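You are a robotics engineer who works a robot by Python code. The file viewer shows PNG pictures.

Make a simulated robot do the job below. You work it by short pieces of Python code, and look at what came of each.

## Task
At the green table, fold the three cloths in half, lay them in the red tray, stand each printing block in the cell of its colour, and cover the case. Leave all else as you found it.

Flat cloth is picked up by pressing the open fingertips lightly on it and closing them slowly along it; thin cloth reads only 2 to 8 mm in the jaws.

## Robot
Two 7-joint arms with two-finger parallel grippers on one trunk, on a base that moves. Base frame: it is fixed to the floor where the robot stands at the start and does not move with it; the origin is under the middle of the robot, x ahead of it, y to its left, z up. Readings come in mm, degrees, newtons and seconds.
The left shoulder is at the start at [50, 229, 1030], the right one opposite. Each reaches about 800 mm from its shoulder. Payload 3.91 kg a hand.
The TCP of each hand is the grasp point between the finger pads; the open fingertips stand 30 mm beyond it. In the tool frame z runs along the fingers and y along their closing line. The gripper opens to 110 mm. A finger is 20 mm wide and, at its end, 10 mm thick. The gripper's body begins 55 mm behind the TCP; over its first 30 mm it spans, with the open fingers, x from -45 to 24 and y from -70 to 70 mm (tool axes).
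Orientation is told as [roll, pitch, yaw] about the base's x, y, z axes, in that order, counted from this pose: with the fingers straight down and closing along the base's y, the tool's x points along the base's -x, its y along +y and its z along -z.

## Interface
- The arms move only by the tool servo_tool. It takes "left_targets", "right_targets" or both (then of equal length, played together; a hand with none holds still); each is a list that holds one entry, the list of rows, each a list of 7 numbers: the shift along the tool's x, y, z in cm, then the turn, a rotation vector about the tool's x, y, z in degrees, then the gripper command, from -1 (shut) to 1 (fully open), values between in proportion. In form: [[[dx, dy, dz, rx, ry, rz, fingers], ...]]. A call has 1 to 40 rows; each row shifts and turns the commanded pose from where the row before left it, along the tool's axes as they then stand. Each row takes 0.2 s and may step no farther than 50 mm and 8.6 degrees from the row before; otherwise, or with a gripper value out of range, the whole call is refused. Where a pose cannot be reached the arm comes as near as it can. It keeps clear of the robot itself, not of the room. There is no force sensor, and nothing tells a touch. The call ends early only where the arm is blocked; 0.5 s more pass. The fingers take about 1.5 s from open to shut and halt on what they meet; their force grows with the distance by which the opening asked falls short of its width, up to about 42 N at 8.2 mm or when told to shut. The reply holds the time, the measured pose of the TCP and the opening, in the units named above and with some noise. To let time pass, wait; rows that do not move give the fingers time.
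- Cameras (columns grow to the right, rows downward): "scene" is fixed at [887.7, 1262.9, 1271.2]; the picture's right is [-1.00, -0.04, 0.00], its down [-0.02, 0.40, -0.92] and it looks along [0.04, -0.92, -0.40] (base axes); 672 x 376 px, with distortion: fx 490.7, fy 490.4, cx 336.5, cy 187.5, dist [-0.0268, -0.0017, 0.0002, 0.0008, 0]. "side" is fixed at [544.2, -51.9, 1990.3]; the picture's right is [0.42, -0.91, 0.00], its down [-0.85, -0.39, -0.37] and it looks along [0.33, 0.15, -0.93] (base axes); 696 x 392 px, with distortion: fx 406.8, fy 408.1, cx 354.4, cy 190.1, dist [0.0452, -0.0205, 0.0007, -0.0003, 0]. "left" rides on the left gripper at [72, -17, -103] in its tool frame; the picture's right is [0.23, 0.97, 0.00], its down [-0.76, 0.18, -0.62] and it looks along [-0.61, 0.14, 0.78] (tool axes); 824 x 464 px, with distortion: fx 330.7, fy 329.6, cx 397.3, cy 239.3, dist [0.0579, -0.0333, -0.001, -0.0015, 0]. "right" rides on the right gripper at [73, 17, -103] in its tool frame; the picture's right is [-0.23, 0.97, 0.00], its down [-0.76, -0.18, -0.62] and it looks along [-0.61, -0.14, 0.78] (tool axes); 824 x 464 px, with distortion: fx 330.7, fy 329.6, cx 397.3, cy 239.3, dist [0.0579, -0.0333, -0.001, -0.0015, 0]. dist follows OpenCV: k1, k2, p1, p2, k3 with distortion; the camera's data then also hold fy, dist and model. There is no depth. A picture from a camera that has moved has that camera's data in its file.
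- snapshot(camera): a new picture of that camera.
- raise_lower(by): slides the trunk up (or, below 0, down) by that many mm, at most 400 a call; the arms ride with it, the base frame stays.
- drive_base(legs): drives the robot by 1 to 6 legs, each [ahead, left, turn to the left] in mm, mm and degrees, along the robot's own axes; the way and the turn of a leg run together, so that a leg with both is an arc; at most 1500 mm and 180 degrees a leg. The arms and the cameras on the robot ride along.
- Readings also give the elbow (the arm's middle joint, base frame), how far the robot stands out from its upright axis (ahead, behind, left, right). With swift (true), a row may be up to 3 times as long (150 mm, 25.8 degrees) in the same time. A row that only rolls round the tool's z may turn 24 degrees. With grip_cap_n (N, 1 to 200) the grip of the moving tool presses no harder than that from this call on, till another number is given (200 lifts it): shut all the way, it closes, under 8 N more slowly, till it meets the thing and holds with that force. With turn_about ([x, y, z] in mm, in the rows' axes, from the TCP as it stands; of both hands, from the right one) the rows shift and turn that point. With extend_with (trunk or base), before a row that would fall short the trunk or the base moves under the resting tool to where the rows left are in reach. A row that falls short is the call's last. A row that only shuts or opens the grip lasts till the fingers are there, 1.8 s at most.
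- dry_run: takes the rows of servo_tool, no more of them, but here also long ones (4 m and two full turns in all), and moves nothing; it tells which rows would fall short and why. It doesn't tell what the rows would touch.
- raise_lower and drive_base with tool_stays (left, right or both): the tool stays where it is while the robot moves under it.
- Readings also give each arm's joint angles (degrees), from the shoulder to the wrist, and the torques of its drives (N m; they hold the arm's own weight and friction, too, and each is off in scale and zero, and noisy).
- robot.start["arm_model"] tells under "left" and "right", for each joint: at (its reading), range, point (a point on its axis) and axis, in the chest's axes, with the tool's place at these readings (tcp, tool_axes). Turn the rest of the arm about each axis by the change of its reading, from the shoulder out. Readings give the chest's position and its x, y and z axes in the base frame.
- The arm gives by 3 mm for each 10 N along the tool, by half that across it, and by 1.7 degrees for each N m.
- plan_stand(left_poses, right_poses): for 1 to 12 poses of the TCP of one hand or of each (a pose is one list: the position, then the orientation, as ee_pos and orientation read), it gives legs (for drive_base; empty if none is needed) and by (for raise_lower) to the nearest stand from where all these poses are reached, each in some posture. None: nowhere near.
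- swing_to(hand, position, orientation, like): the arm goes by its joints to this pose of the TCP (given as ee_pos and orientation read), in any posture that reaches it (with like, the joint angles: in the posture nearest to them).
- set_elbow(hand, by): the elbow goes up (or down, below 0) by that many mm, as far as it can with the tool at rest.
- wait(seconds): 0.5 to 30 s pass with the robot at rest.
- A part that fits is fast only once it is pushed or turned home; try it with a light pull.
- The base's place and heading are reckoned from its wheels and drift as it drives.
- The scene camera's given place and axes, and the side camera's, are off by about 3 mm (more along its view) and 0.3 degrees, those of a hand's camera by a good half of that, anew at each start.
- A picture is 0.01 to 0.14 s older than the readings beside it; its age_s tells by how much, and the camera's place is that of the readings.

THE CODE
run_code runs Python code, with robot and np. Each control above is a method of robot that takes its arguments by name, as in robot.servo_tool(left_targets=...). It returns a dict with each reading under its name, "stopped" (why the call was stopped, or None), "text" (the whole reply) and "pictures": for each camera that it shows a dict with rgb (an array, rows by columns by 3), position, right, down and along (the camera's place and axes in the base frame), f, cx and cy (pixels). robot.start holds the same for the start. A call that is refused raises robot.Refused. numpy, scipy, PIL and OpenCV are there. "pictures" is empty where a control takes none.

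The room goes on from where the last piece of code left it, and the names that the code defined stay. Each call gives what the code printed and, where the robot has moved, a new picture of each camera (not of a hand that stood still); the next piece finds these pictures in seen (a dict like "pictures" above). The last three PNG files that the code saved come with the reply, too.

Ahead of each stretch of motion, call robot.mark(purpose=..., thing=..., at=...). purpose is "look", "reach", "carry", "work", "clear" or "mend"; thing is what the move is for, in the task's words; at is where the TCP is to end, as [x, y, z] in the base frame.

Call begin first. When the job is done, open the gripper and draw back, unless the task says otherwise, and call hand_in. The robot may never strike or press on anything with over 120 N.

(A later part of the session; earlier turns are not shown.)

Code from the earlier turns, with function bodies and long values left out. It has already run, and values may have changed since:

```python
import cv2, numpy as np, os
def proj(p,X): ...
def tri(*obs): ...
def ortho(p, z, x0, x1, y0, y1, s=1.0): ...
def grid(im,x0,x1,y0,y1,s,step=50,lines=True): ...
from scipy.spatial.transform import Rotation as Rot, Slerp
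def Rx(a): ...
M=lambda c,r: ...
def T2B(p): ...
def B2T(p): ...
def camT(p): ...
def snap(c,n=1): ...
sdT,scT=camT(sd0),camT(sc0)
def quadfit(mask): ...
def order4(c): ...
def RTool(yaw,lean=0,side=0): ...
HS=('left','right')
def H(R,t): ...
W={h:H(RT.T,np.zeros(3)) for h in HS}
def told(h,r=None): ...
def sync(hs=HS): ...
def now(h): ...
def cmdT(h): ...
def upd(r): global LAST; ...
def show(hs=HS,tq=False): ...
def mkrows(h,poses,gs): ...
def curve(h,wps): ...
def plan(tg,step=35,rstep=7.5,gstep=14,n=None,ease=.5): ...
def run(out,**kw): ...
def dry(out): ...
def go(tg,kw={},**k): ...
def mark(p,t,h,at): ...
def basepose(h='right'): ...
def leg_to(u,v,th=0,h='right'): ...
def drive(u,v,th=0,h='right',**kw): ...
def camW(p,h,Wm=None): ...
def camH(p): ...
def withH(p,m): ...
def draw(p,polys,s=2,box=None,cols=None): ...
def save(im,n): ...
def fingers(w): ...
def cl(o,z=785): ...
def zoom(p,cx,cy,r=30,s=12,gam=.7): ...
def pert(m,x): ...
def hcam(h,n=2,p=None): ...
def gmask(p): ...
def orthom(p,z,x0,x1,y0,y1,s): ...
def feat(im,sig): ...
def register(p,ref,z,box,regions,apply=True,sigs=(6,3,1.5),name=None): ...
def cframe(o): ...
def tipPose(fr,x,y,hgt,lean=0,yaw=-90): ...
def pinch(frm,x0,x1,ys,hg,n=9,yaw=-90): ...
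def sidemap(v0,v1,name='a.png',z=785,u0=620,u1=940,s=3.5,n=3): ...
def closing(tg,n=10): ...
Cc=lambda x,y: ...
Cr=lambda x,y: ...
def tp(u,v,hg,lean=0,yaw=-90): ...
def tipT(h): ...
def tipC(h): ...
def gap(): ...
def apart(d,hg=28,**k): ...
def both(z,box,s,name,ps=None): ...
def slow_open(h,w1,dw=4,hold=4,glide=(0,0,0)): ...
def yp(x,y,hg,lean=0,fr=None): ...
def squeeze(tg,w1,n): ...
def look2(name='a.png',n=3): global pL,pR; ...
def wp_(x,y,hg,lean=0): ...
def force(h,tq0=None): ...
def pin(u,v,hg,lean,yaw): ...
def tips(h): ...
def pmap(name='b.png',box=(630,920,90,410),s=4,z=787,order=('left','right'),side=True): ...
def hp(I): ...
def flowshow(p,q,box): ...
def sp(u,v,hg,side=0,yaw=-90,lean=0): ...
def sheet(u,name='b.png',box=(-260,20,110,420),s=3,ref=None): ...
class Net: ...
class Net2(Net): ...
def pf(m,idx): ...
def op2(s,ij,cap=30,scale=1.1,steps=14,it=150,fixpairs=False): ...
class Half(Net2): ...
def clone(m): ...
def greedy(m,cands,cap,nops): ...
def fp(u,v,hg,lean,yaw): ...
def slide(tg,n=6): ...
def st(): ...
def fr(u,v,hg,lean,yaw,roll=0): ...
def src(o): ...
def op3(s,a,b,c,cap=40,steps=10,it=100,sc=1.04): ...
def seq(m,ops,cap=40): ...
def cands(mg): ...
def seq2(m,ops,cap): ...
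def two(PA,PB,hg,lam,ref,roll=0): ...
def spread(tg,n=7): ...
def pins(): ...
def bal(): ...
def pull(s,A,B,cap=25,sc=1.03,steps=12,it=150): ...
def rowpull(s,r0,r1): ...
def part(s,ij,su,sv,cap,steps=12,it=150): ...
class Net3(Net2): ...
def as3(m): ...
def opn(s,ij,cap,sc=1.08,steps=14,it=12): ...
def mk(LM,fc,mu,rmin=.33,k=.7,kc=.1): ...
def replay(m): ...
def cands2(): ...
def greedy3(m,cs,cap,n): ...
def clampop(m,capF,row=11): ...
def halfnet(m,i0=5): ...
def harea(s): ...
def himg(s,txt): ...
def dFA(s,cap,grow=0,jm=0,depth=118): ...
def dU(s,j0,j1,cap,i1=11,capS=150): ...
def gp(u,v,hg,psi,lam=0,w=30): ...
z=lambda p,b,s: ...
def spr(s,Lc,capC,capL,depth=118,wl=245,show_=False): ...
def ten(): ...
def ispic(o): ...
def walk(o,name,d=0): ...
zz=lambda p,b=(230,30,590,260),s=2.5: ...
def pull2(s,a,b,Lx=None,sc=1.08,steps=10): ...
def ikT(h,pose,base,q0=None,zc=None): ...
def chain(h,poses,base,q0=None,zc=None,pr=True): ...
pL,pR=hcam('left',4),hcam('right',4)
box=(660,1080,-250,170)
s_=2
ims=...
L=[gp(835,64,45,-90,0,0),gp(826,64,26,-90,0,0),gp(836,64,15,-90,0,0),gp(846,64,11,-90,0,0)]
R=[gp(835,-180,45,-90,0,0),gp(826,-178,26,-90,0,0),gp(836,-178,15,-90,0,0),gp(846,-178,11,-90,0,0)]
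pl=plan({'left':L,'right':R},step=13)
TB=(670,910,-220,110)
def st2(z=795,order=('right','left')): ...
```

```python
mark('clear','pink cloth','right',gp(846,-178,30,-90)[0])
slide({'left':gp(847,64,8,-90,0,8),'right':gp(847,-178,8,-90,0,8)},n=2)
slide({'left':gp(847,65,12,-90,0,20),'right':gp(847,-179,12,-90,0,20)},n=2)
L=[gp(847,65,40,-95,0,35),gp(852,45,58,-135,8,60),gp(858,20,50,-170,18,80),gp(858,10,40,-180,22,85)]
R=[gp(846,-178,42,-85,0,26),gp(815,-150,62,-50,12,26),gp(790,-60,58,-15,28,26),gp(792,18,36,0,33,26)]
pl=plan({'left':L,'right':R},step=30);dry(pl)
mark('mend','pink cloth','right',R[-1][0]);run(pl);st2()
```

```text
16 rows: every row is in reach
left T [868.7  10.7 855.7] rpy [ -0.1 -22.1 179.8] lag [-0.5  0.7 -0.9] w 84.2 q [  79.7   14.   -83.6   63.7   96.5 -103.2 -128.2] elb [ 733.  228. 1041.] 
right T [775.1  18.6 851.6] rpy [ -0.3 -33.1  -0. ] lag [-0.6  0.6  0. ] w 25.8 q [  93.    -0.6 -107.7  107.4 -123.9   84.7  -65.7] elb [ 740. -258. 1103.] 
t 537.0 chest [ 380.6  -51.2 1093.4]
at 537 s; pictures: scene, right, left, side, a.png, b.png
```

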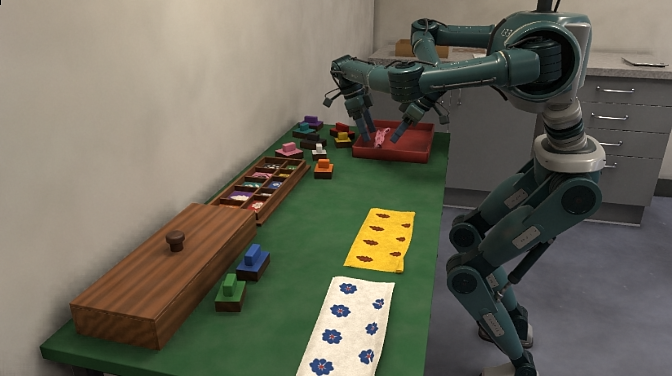

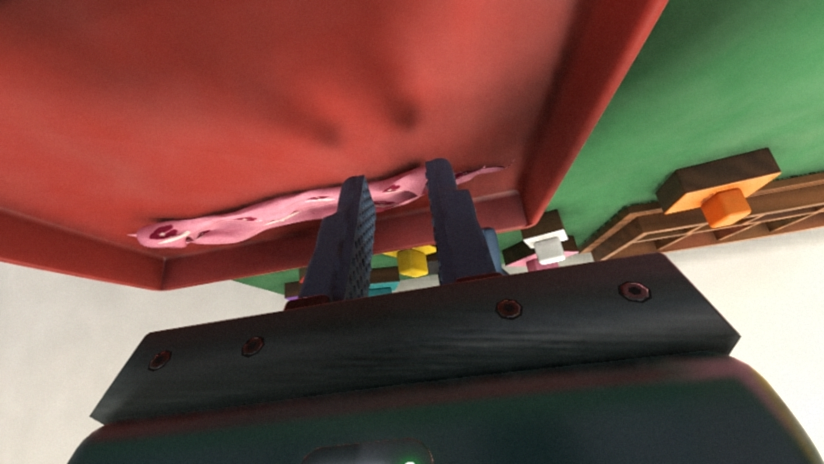

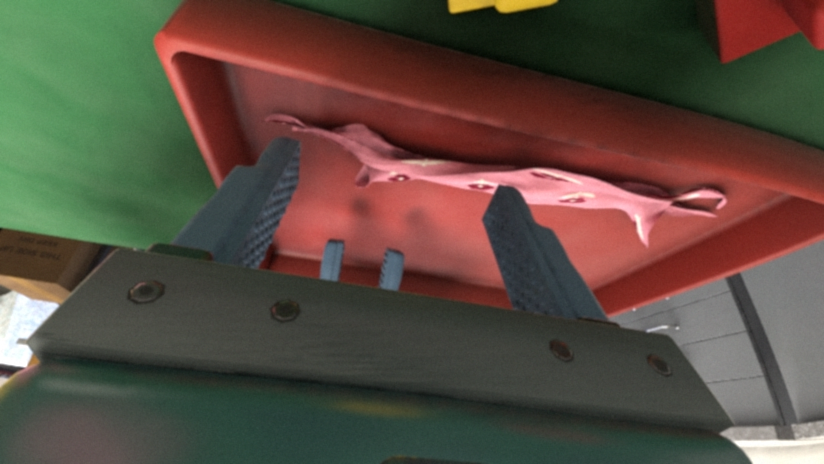

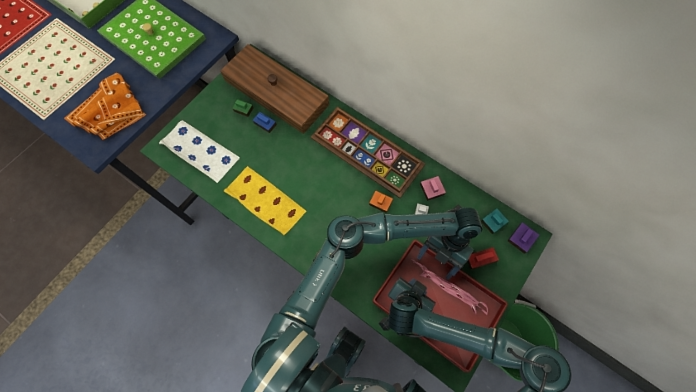

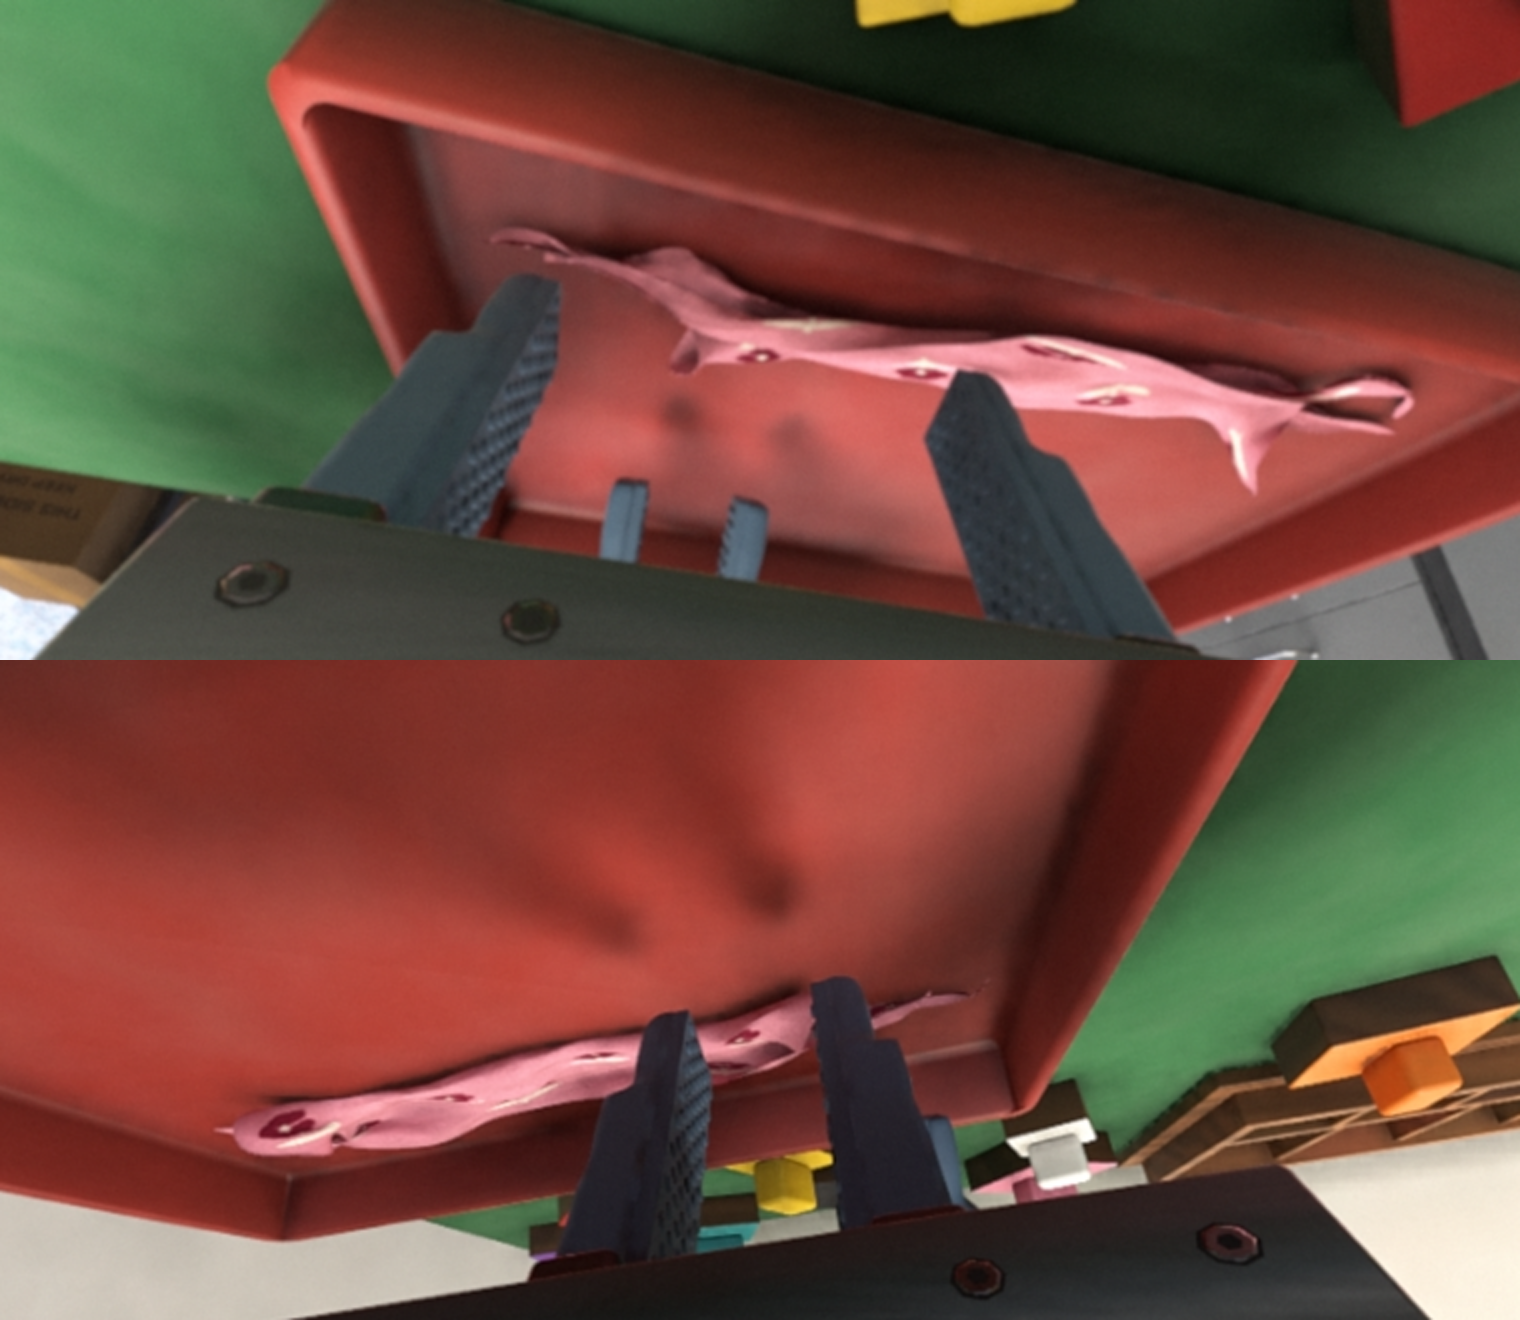

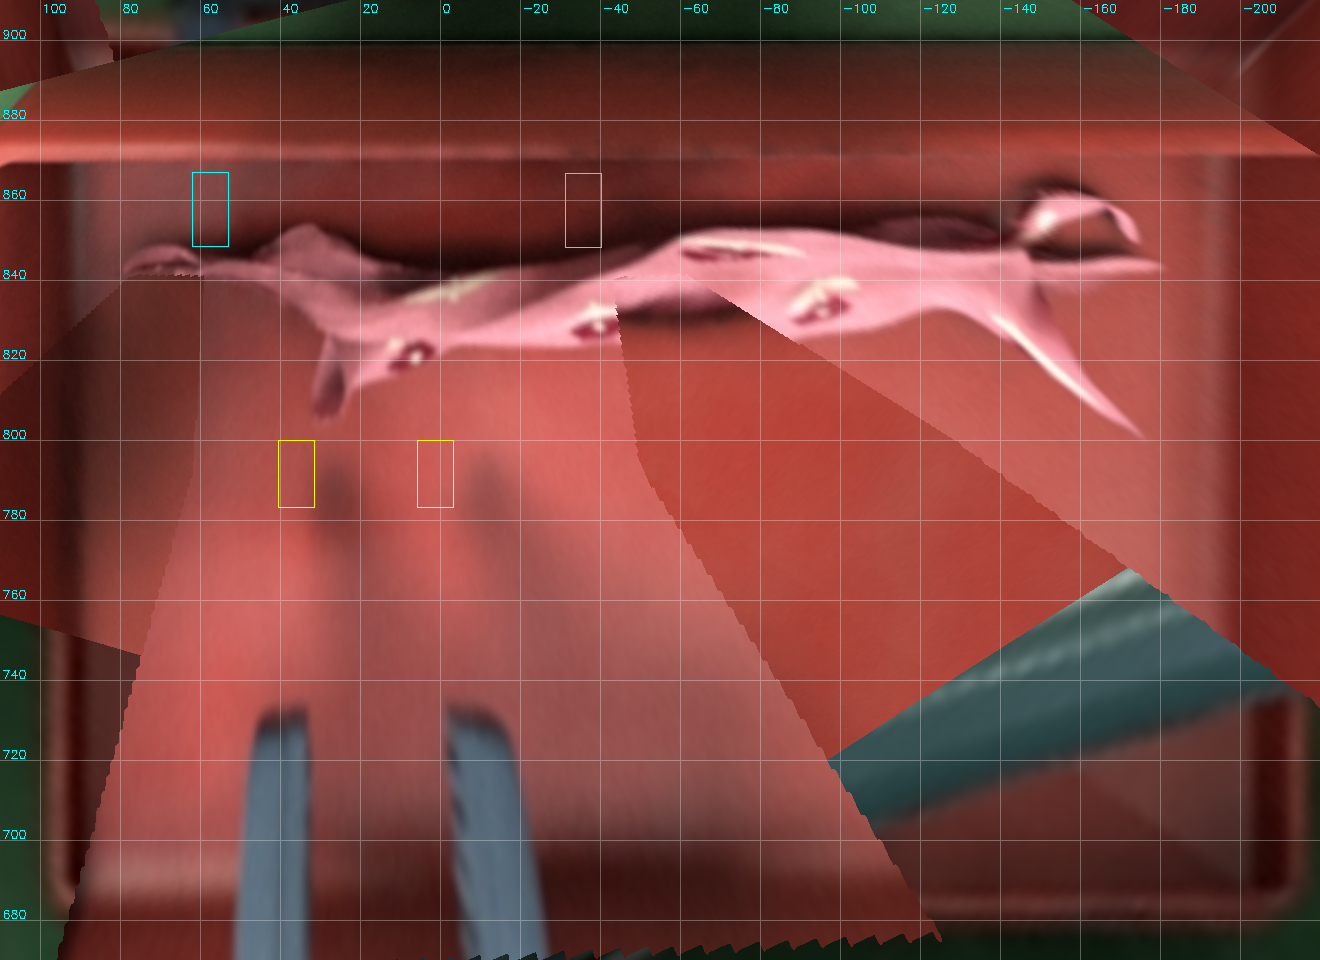

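```python
pL,pR=hcam('left',8),hcam('right',8);cL,cR=camW(pL,'left'),camW(pR,'right');cS=camT(snap('side',8))
box=(780,880,-70,95);s_=6
save(np.vstack([grid(ortho(c_,792,*box,s_),*box,s_,10) for c_ in (cL,cR,cS)]),'b.png')
print(tri((cL,20+762/2,356/2),(cR,20+745/2,(1036-660)/2)),tri((cL,20+922/2,372/2),(cR,20+600/2,(1057-660)/2)),tri((cL,20+1108/2,399/2),(cR,20+455/2,(1099-660)/2)),tri((cL,20+490/2,238/2),(cR,20+990/2,(982-660)/2)))
print(cL['position'],cR['position'])
print('right tips seen by left',proj(cL,tips('right')[0].mean(0)),proj(cL,tips('right')[1].mean(0)))
```

```text
(array([832.5,   8.4, 804.6]), [0.8, 0.8]) (array([834.7, -37.2, 800.7]), [0.2, 0.2]) (array([840.5, -89.4, 802.2]), [0.2, 0.2]) (array([843.5,  80.6, 796.5]), [2.1, 2.1])
[969.7  28.2 921.5] [658.9  34.7 896.9]
right tips seen by left [[394.  249.3]] [[337.4 239.1]]
at 537 s; pictures: b.png
```

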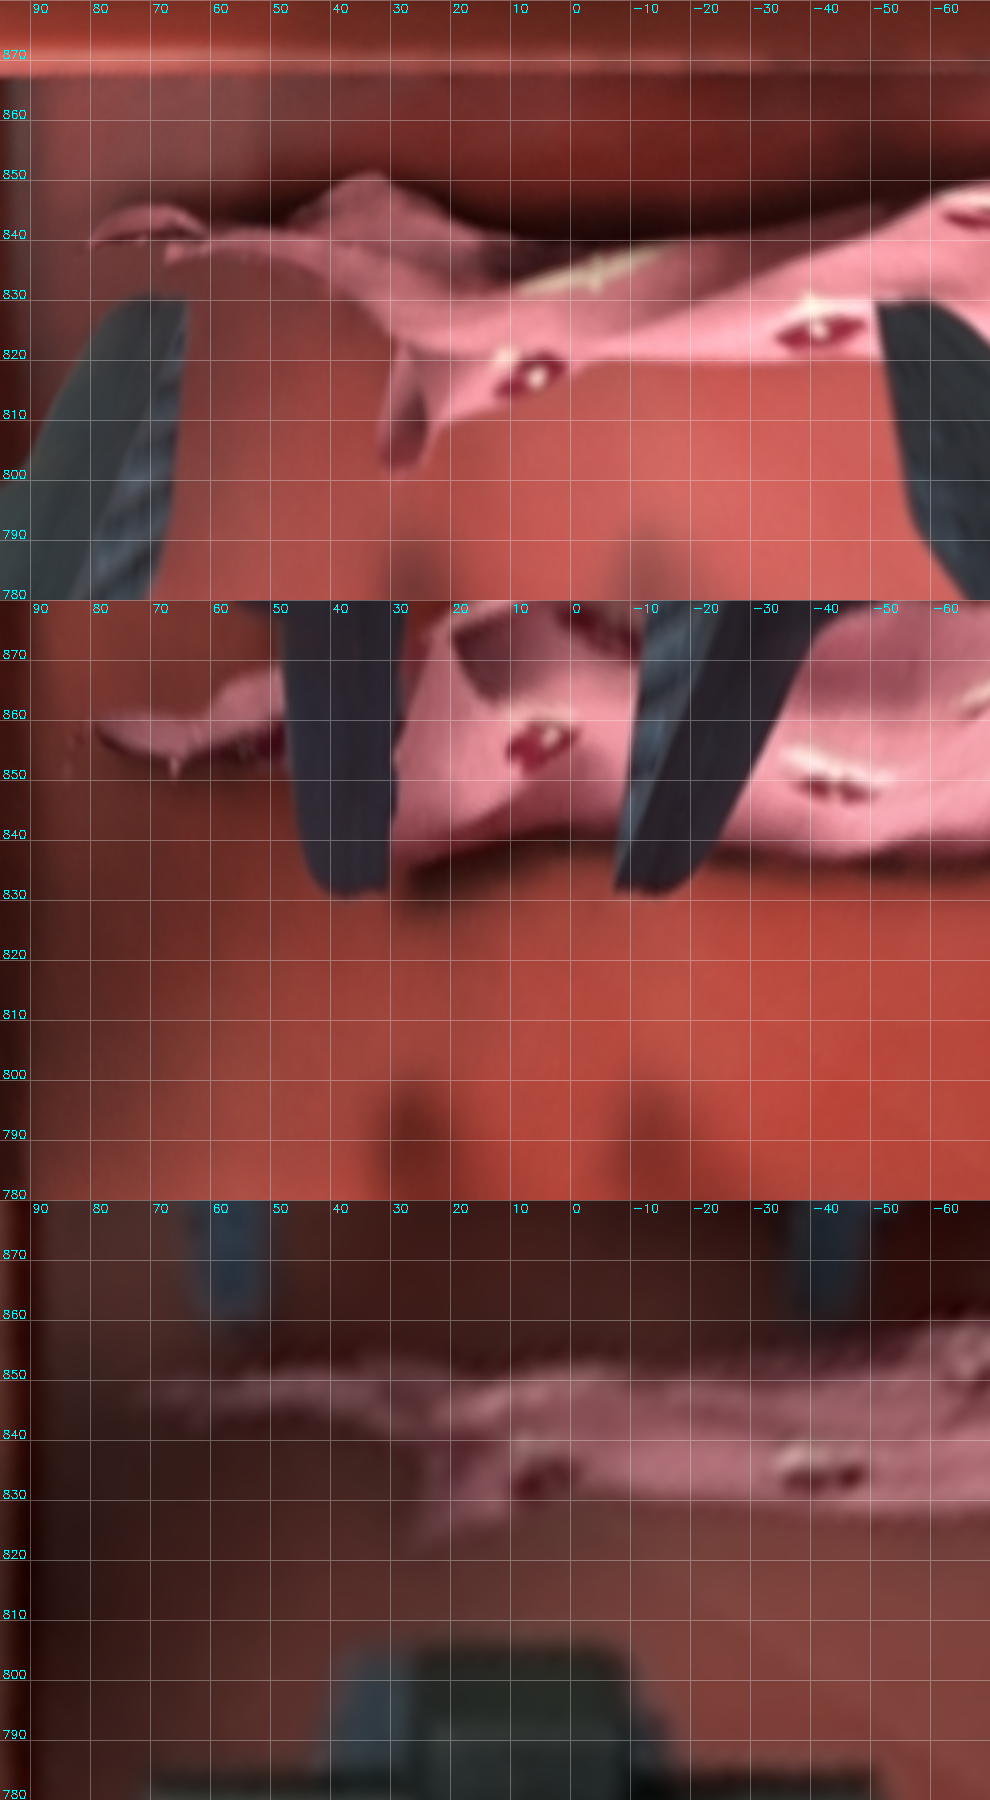

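```python
a=gp(808,27,24,-8,27,20);b=gp(817,28,8,-12,25,18)
pl=plan({'right':[a,b]},step=12);dry(pl);mark('mend','pink cloth','right',b[0]);run(pl)
show();look2('a.png',4)
```

```text
5 rows: every row is in reach
left T [868.9  10.9 855.9] rpy [ -0.1 -22.1 179.9] lag [-0.3  0.9 -0.7] w 84.2 q [  79.7   14.   -83.6   63.7   96.5 -103.1 -128.2] elb [ 733.  228. 1041.] 
right T [803.7  31.3 825. ] rpy [ -0.1 -25.2 -12.1] lag [-0.9  0.6  0.6] w 18.2 q [  88.1   -3.8 -105.7   92.2 -116.4   83.8  -66.8] elb [ 737. -241. 1078.] 
t 538.6 chest [ 380.5  -51.1 1093.4]
at 539 s; pictures: scene, right, side, a.png
```

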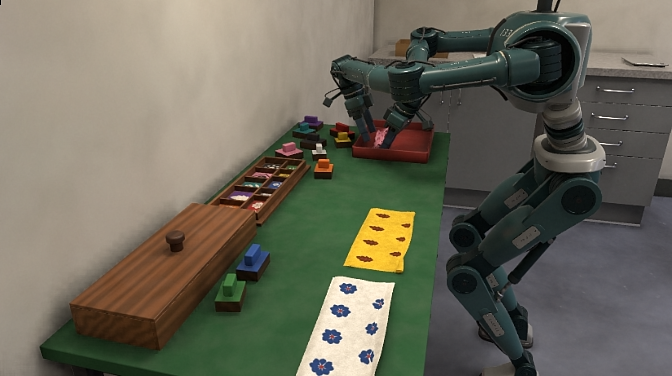

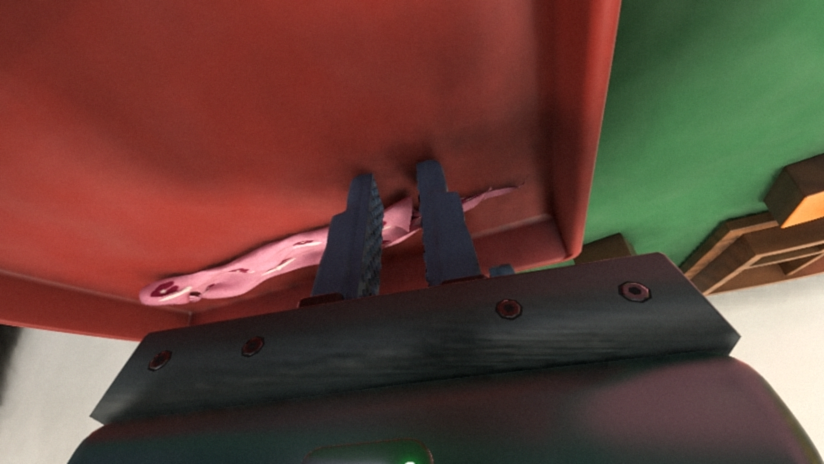

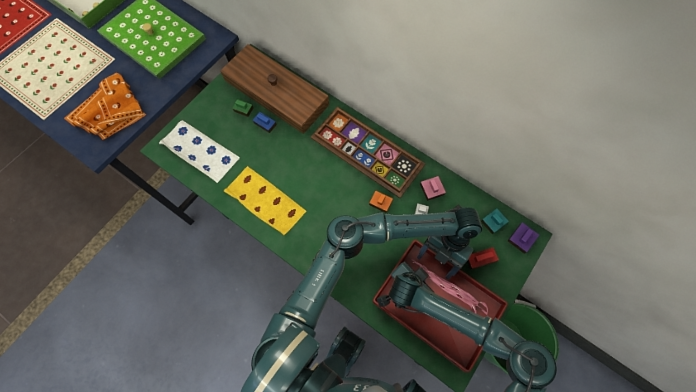

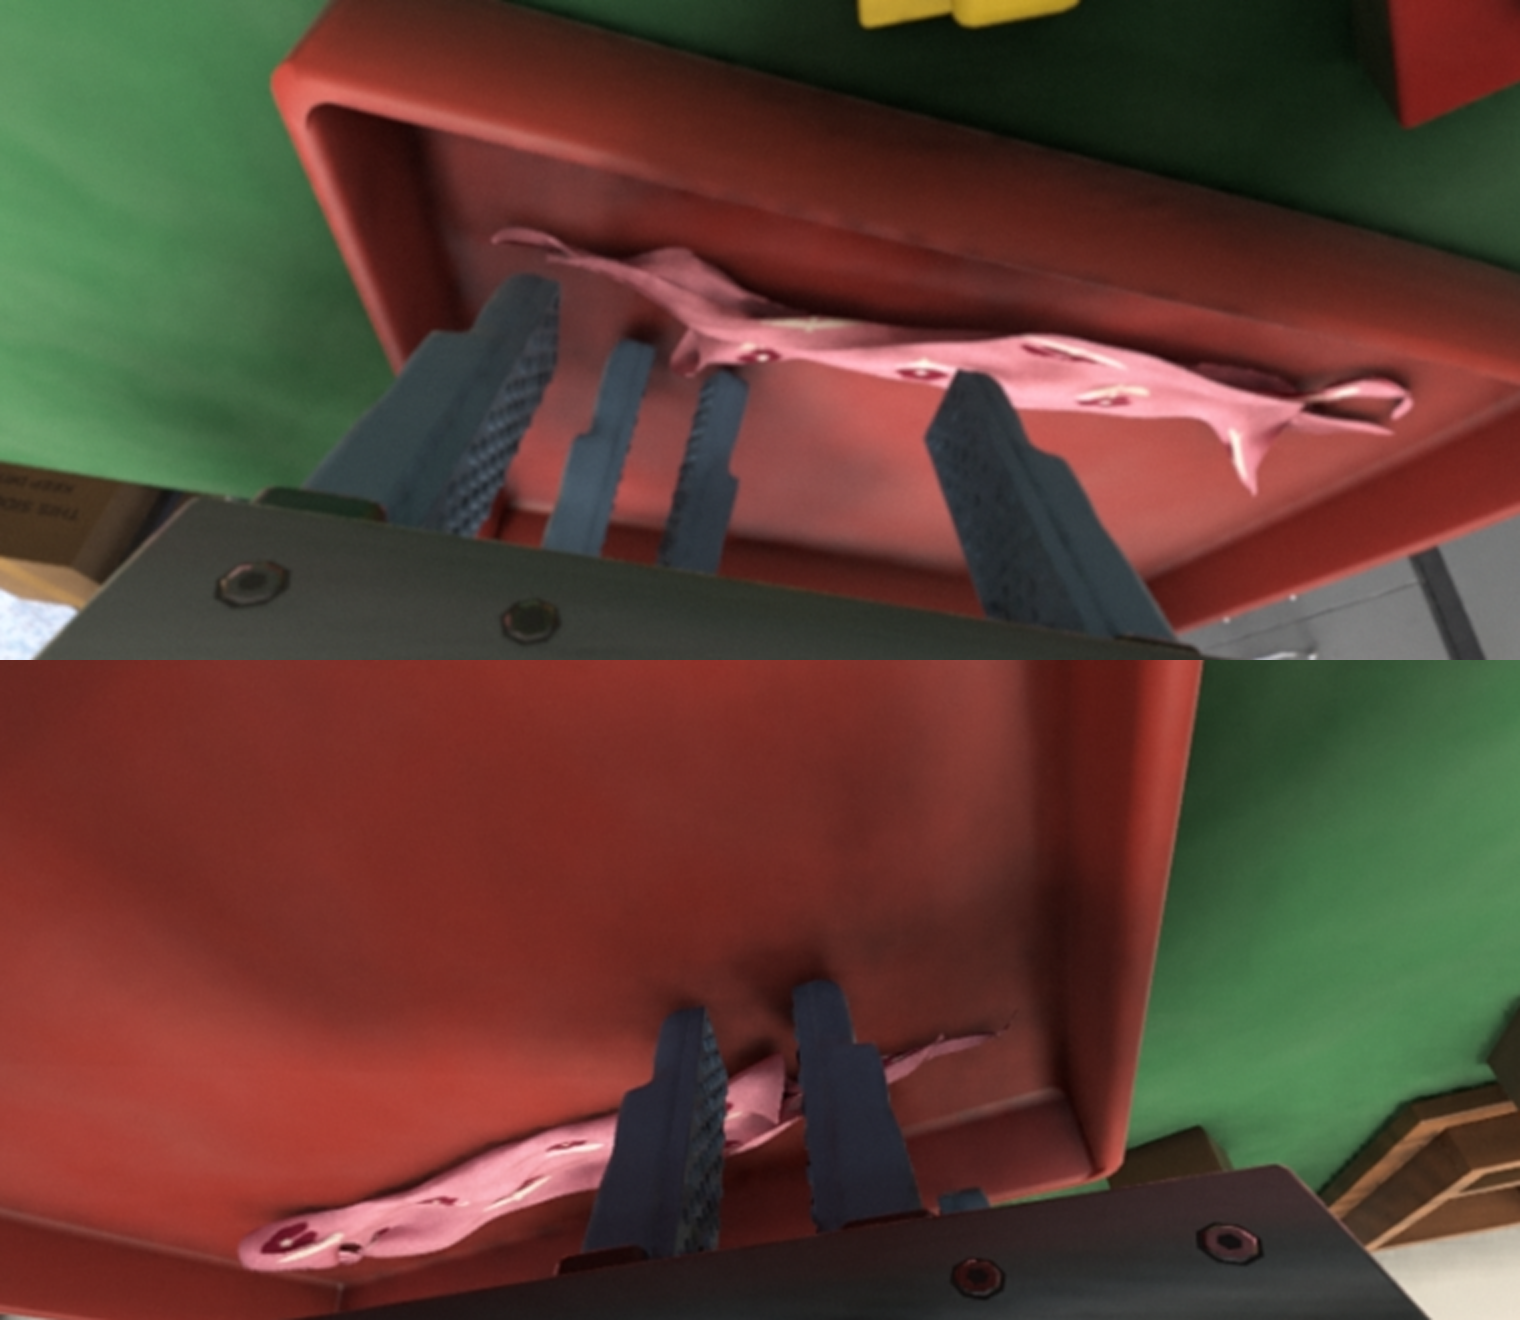

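```python
slide({'right':gp(820.5,27,5,-12,25,16)},n=2);show(['right'])
lagz=now('right')[2,3]-cmdT('right')[2,3];hg_=5+max(0,lagz-1)
closing({'right':gp(820.5,26,hg_,-12,25)[:2]},n=5);show(['right']);look2('a.png',4)
```

```text
right T [806.5  30.5 824.8] rpy [ -0.1 -25.1 -12.1] lag [-1.6  0.9  3.4] w 15.9 q [  88.1   -3.7 -105.7   91.7 -116.3   83.5  -67.3] elb [ 738. -242. 1077.] 
t 539.6 chest [ 379.8  -51.1 1093.2]
right T [807.3  29.4 825. ] rpy [ -0.3 -25.  -11.9] lag [-0.8  0.8  1.2] w 1.2 q [  88.2   -3.5 -105.7   91.7 -116.1   83.4  -67.7] elb [ 738. -243. 1078.] 
t 541.6 chest [ 380.3  -51.  1093.1]
at 542 s; pictures: scene, right, side, a.png
```

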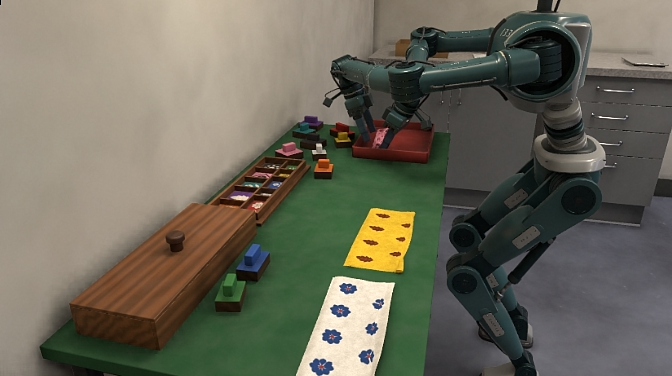

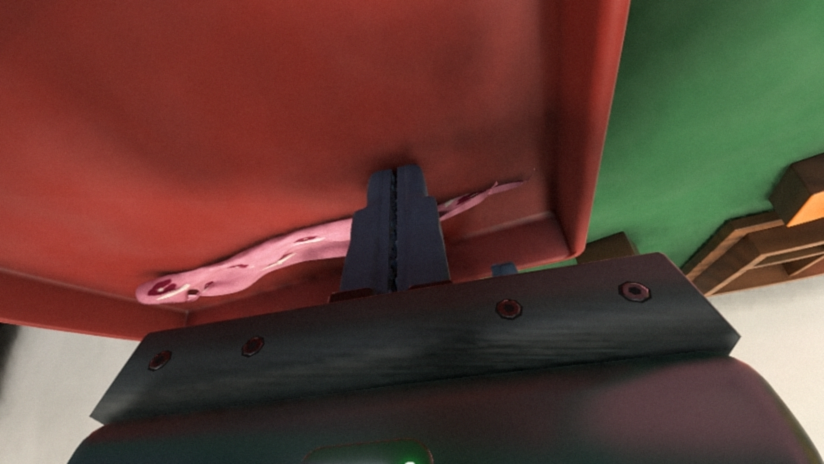

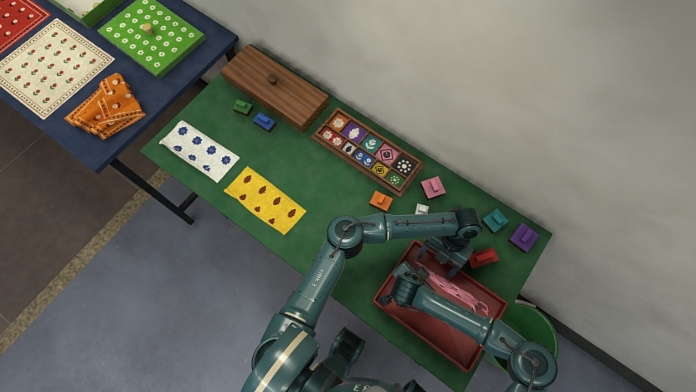

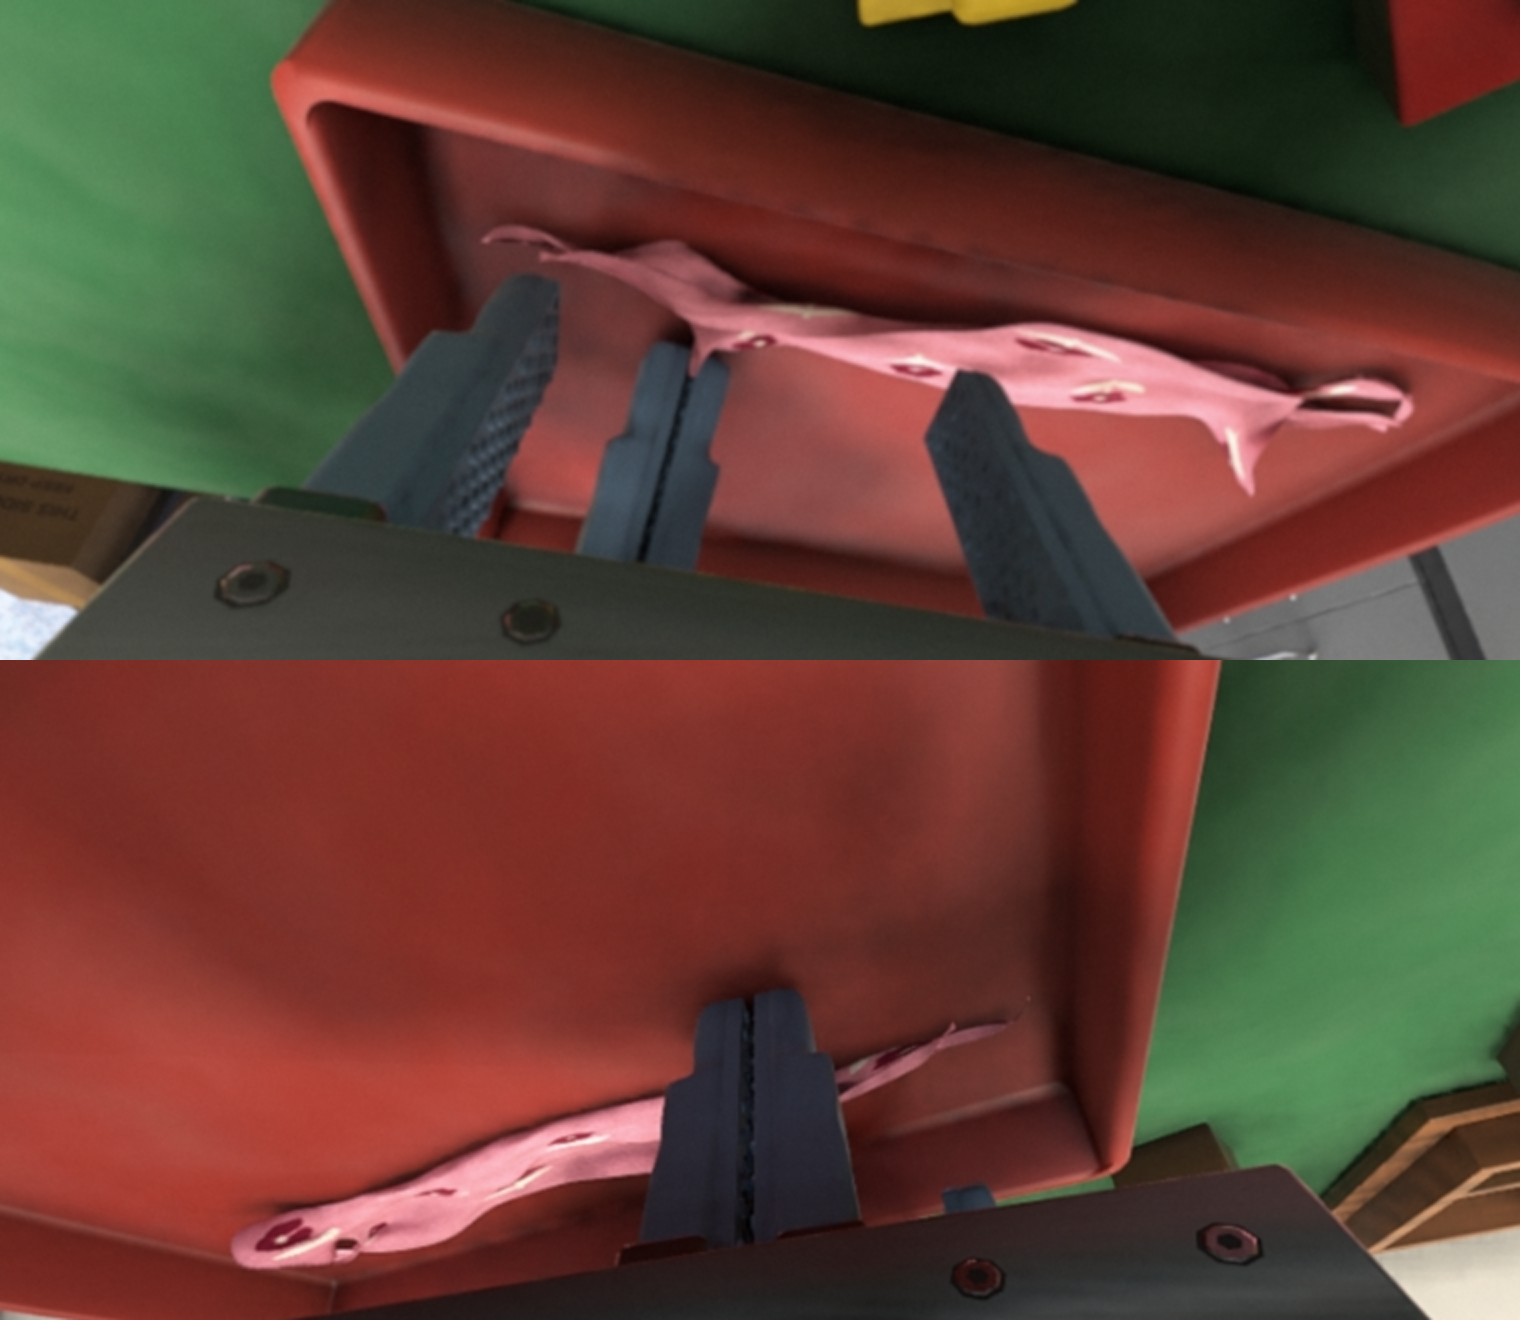

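```python
slide({'right':gp(821,26,8,-12,24,11)},n=2);slide({'right':gp(825.5,25,7.8,-12,21,11)},n=2)
closing({'right':gp(825.5,25,7.8,-12,21)[:2]},n=4);show(['right']);look2('a.png',4)
```

```text
right T [813.9  27.7 825.1] rpy [ -0.2 -21.1 -12.1] lag [-1.   0.5  0.8] w 1.6 q [  87.7   -2.4 -104.1   89.4 -112.8   82.2  -71.7] elb [ 739. -249. 1076.] 
t 545.6 chest [ 380.4  -51.  1093.2]
at 546 s; pictures: scene, right, side, a.png
```

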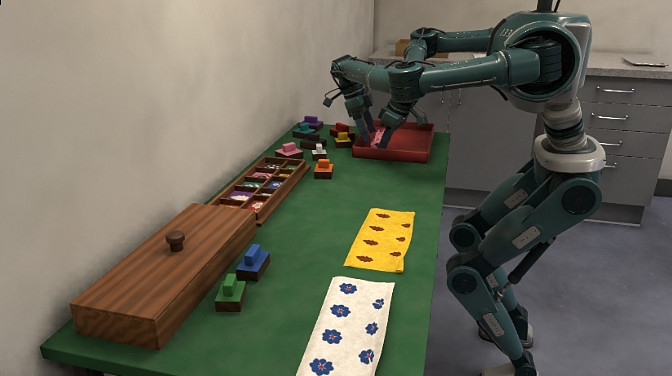

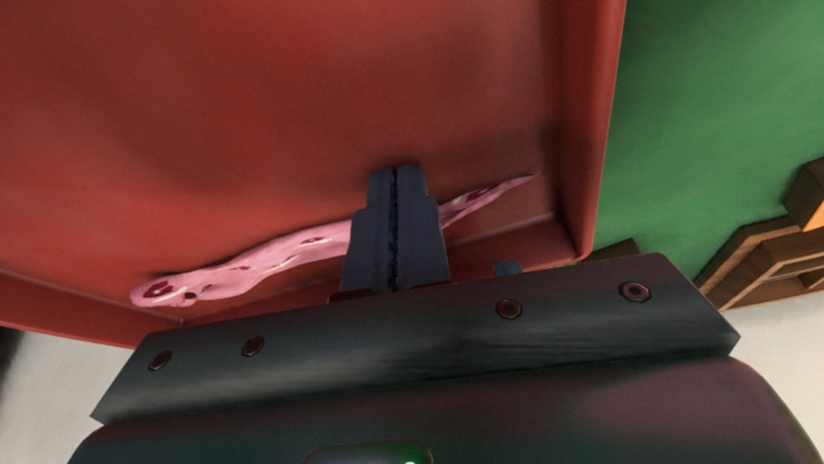

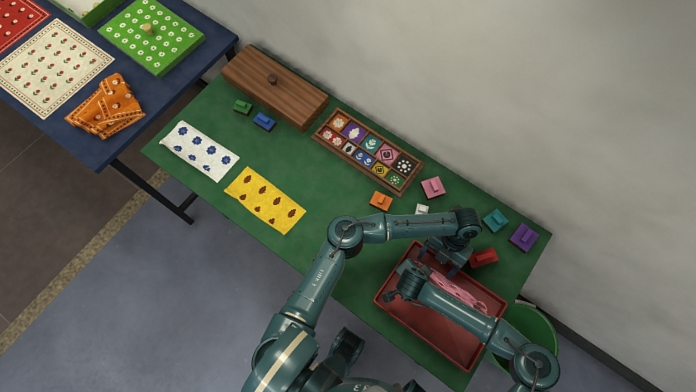

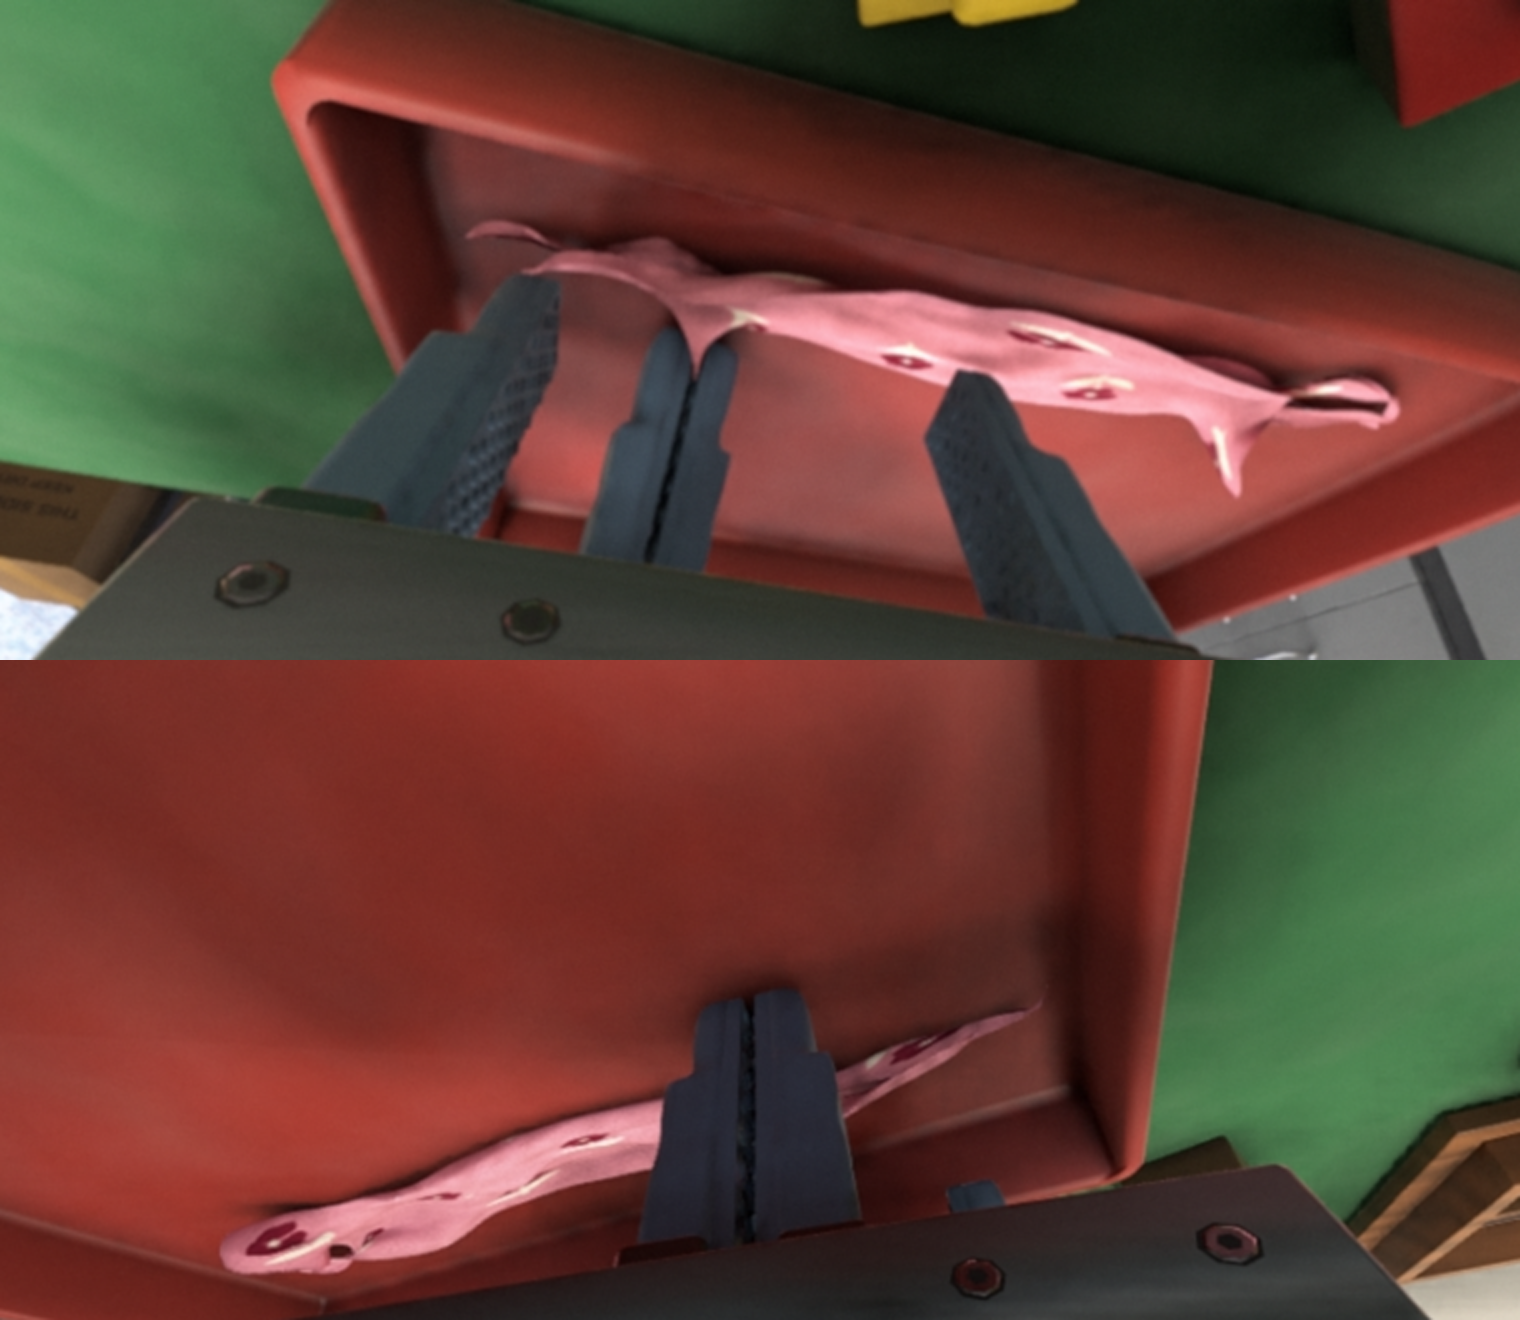

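```python
Lp=two((846,56),(843,-34),30,10,-180)
pl=plan({'right':[gp(821,21,9,-3,33,0),gp(818,20,9,-1,39,0)],'left':[gp(856,10,38,-180,20,83),Lp]},step=10,rstep=5);dry(pl)
```

```text
6 rows: every row is in reach
at 546 s; pictures: scene, side
```

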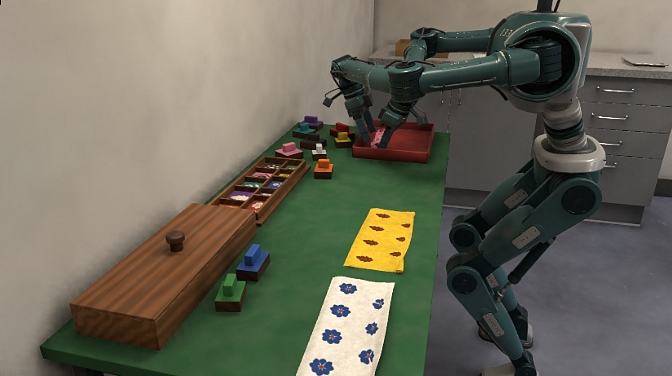

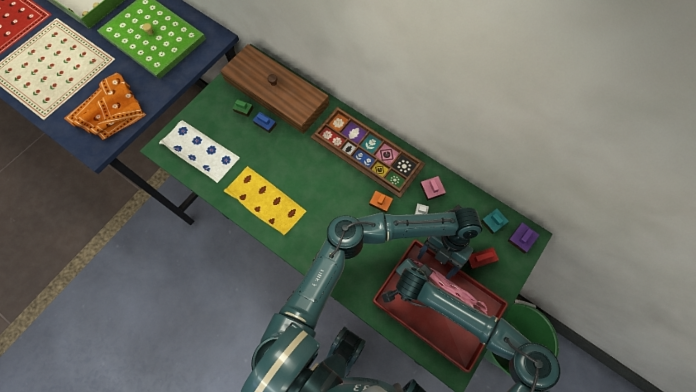

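```python
mark('mend','pink cloth','left',Lp[0]);run(pl);show();look2('a.png',5)
cL,cR=camW(pL,'left'),camW(pR,'right');box=(790,880,-70,95);s_=6
def withtips(im,box,s):
    im=np.ascontiguousarray(im)
    for h in HS:
        for q in tips(h): cv2.polylines(im,[np.int32(np.stack([(box[3]-q[:,1])*s,(box[1]-q[:,0])*s],1))],True,(0,255,255) if h=='left' else (255,255,0),1)
    return im
save(np.vstack([withtips(grid(ortho(c_,797,*box,s_),*box,s_,10),box,s_) for c_ in (cL,cR)]),'b.png')
```

```text
left T [849.1  11.7 845.6] rpy [ -0.1 -10.  178.3] lag [-0.7  0.9 -0.7] w 82.1 q [  79.7   21.2  -86.    82.6   89.1  -93.9 -119.4] elb [ 724.  266. 1042.] 
right T [798.5  20.9 823.5] rpy [ -0.3 -39.2  -1.2] lag [-0.6  0.5 -0.1] w 1.4 q [  90.5   -3.  -113.2  102.9 -132.    83.3  -62.2] elb [ 739. -246. 1088.] 
t 547.7 chest [ 380.6  -51.  1093.4]
at 548 s; pictures: scene, right, left, side, a.png, b.png
```

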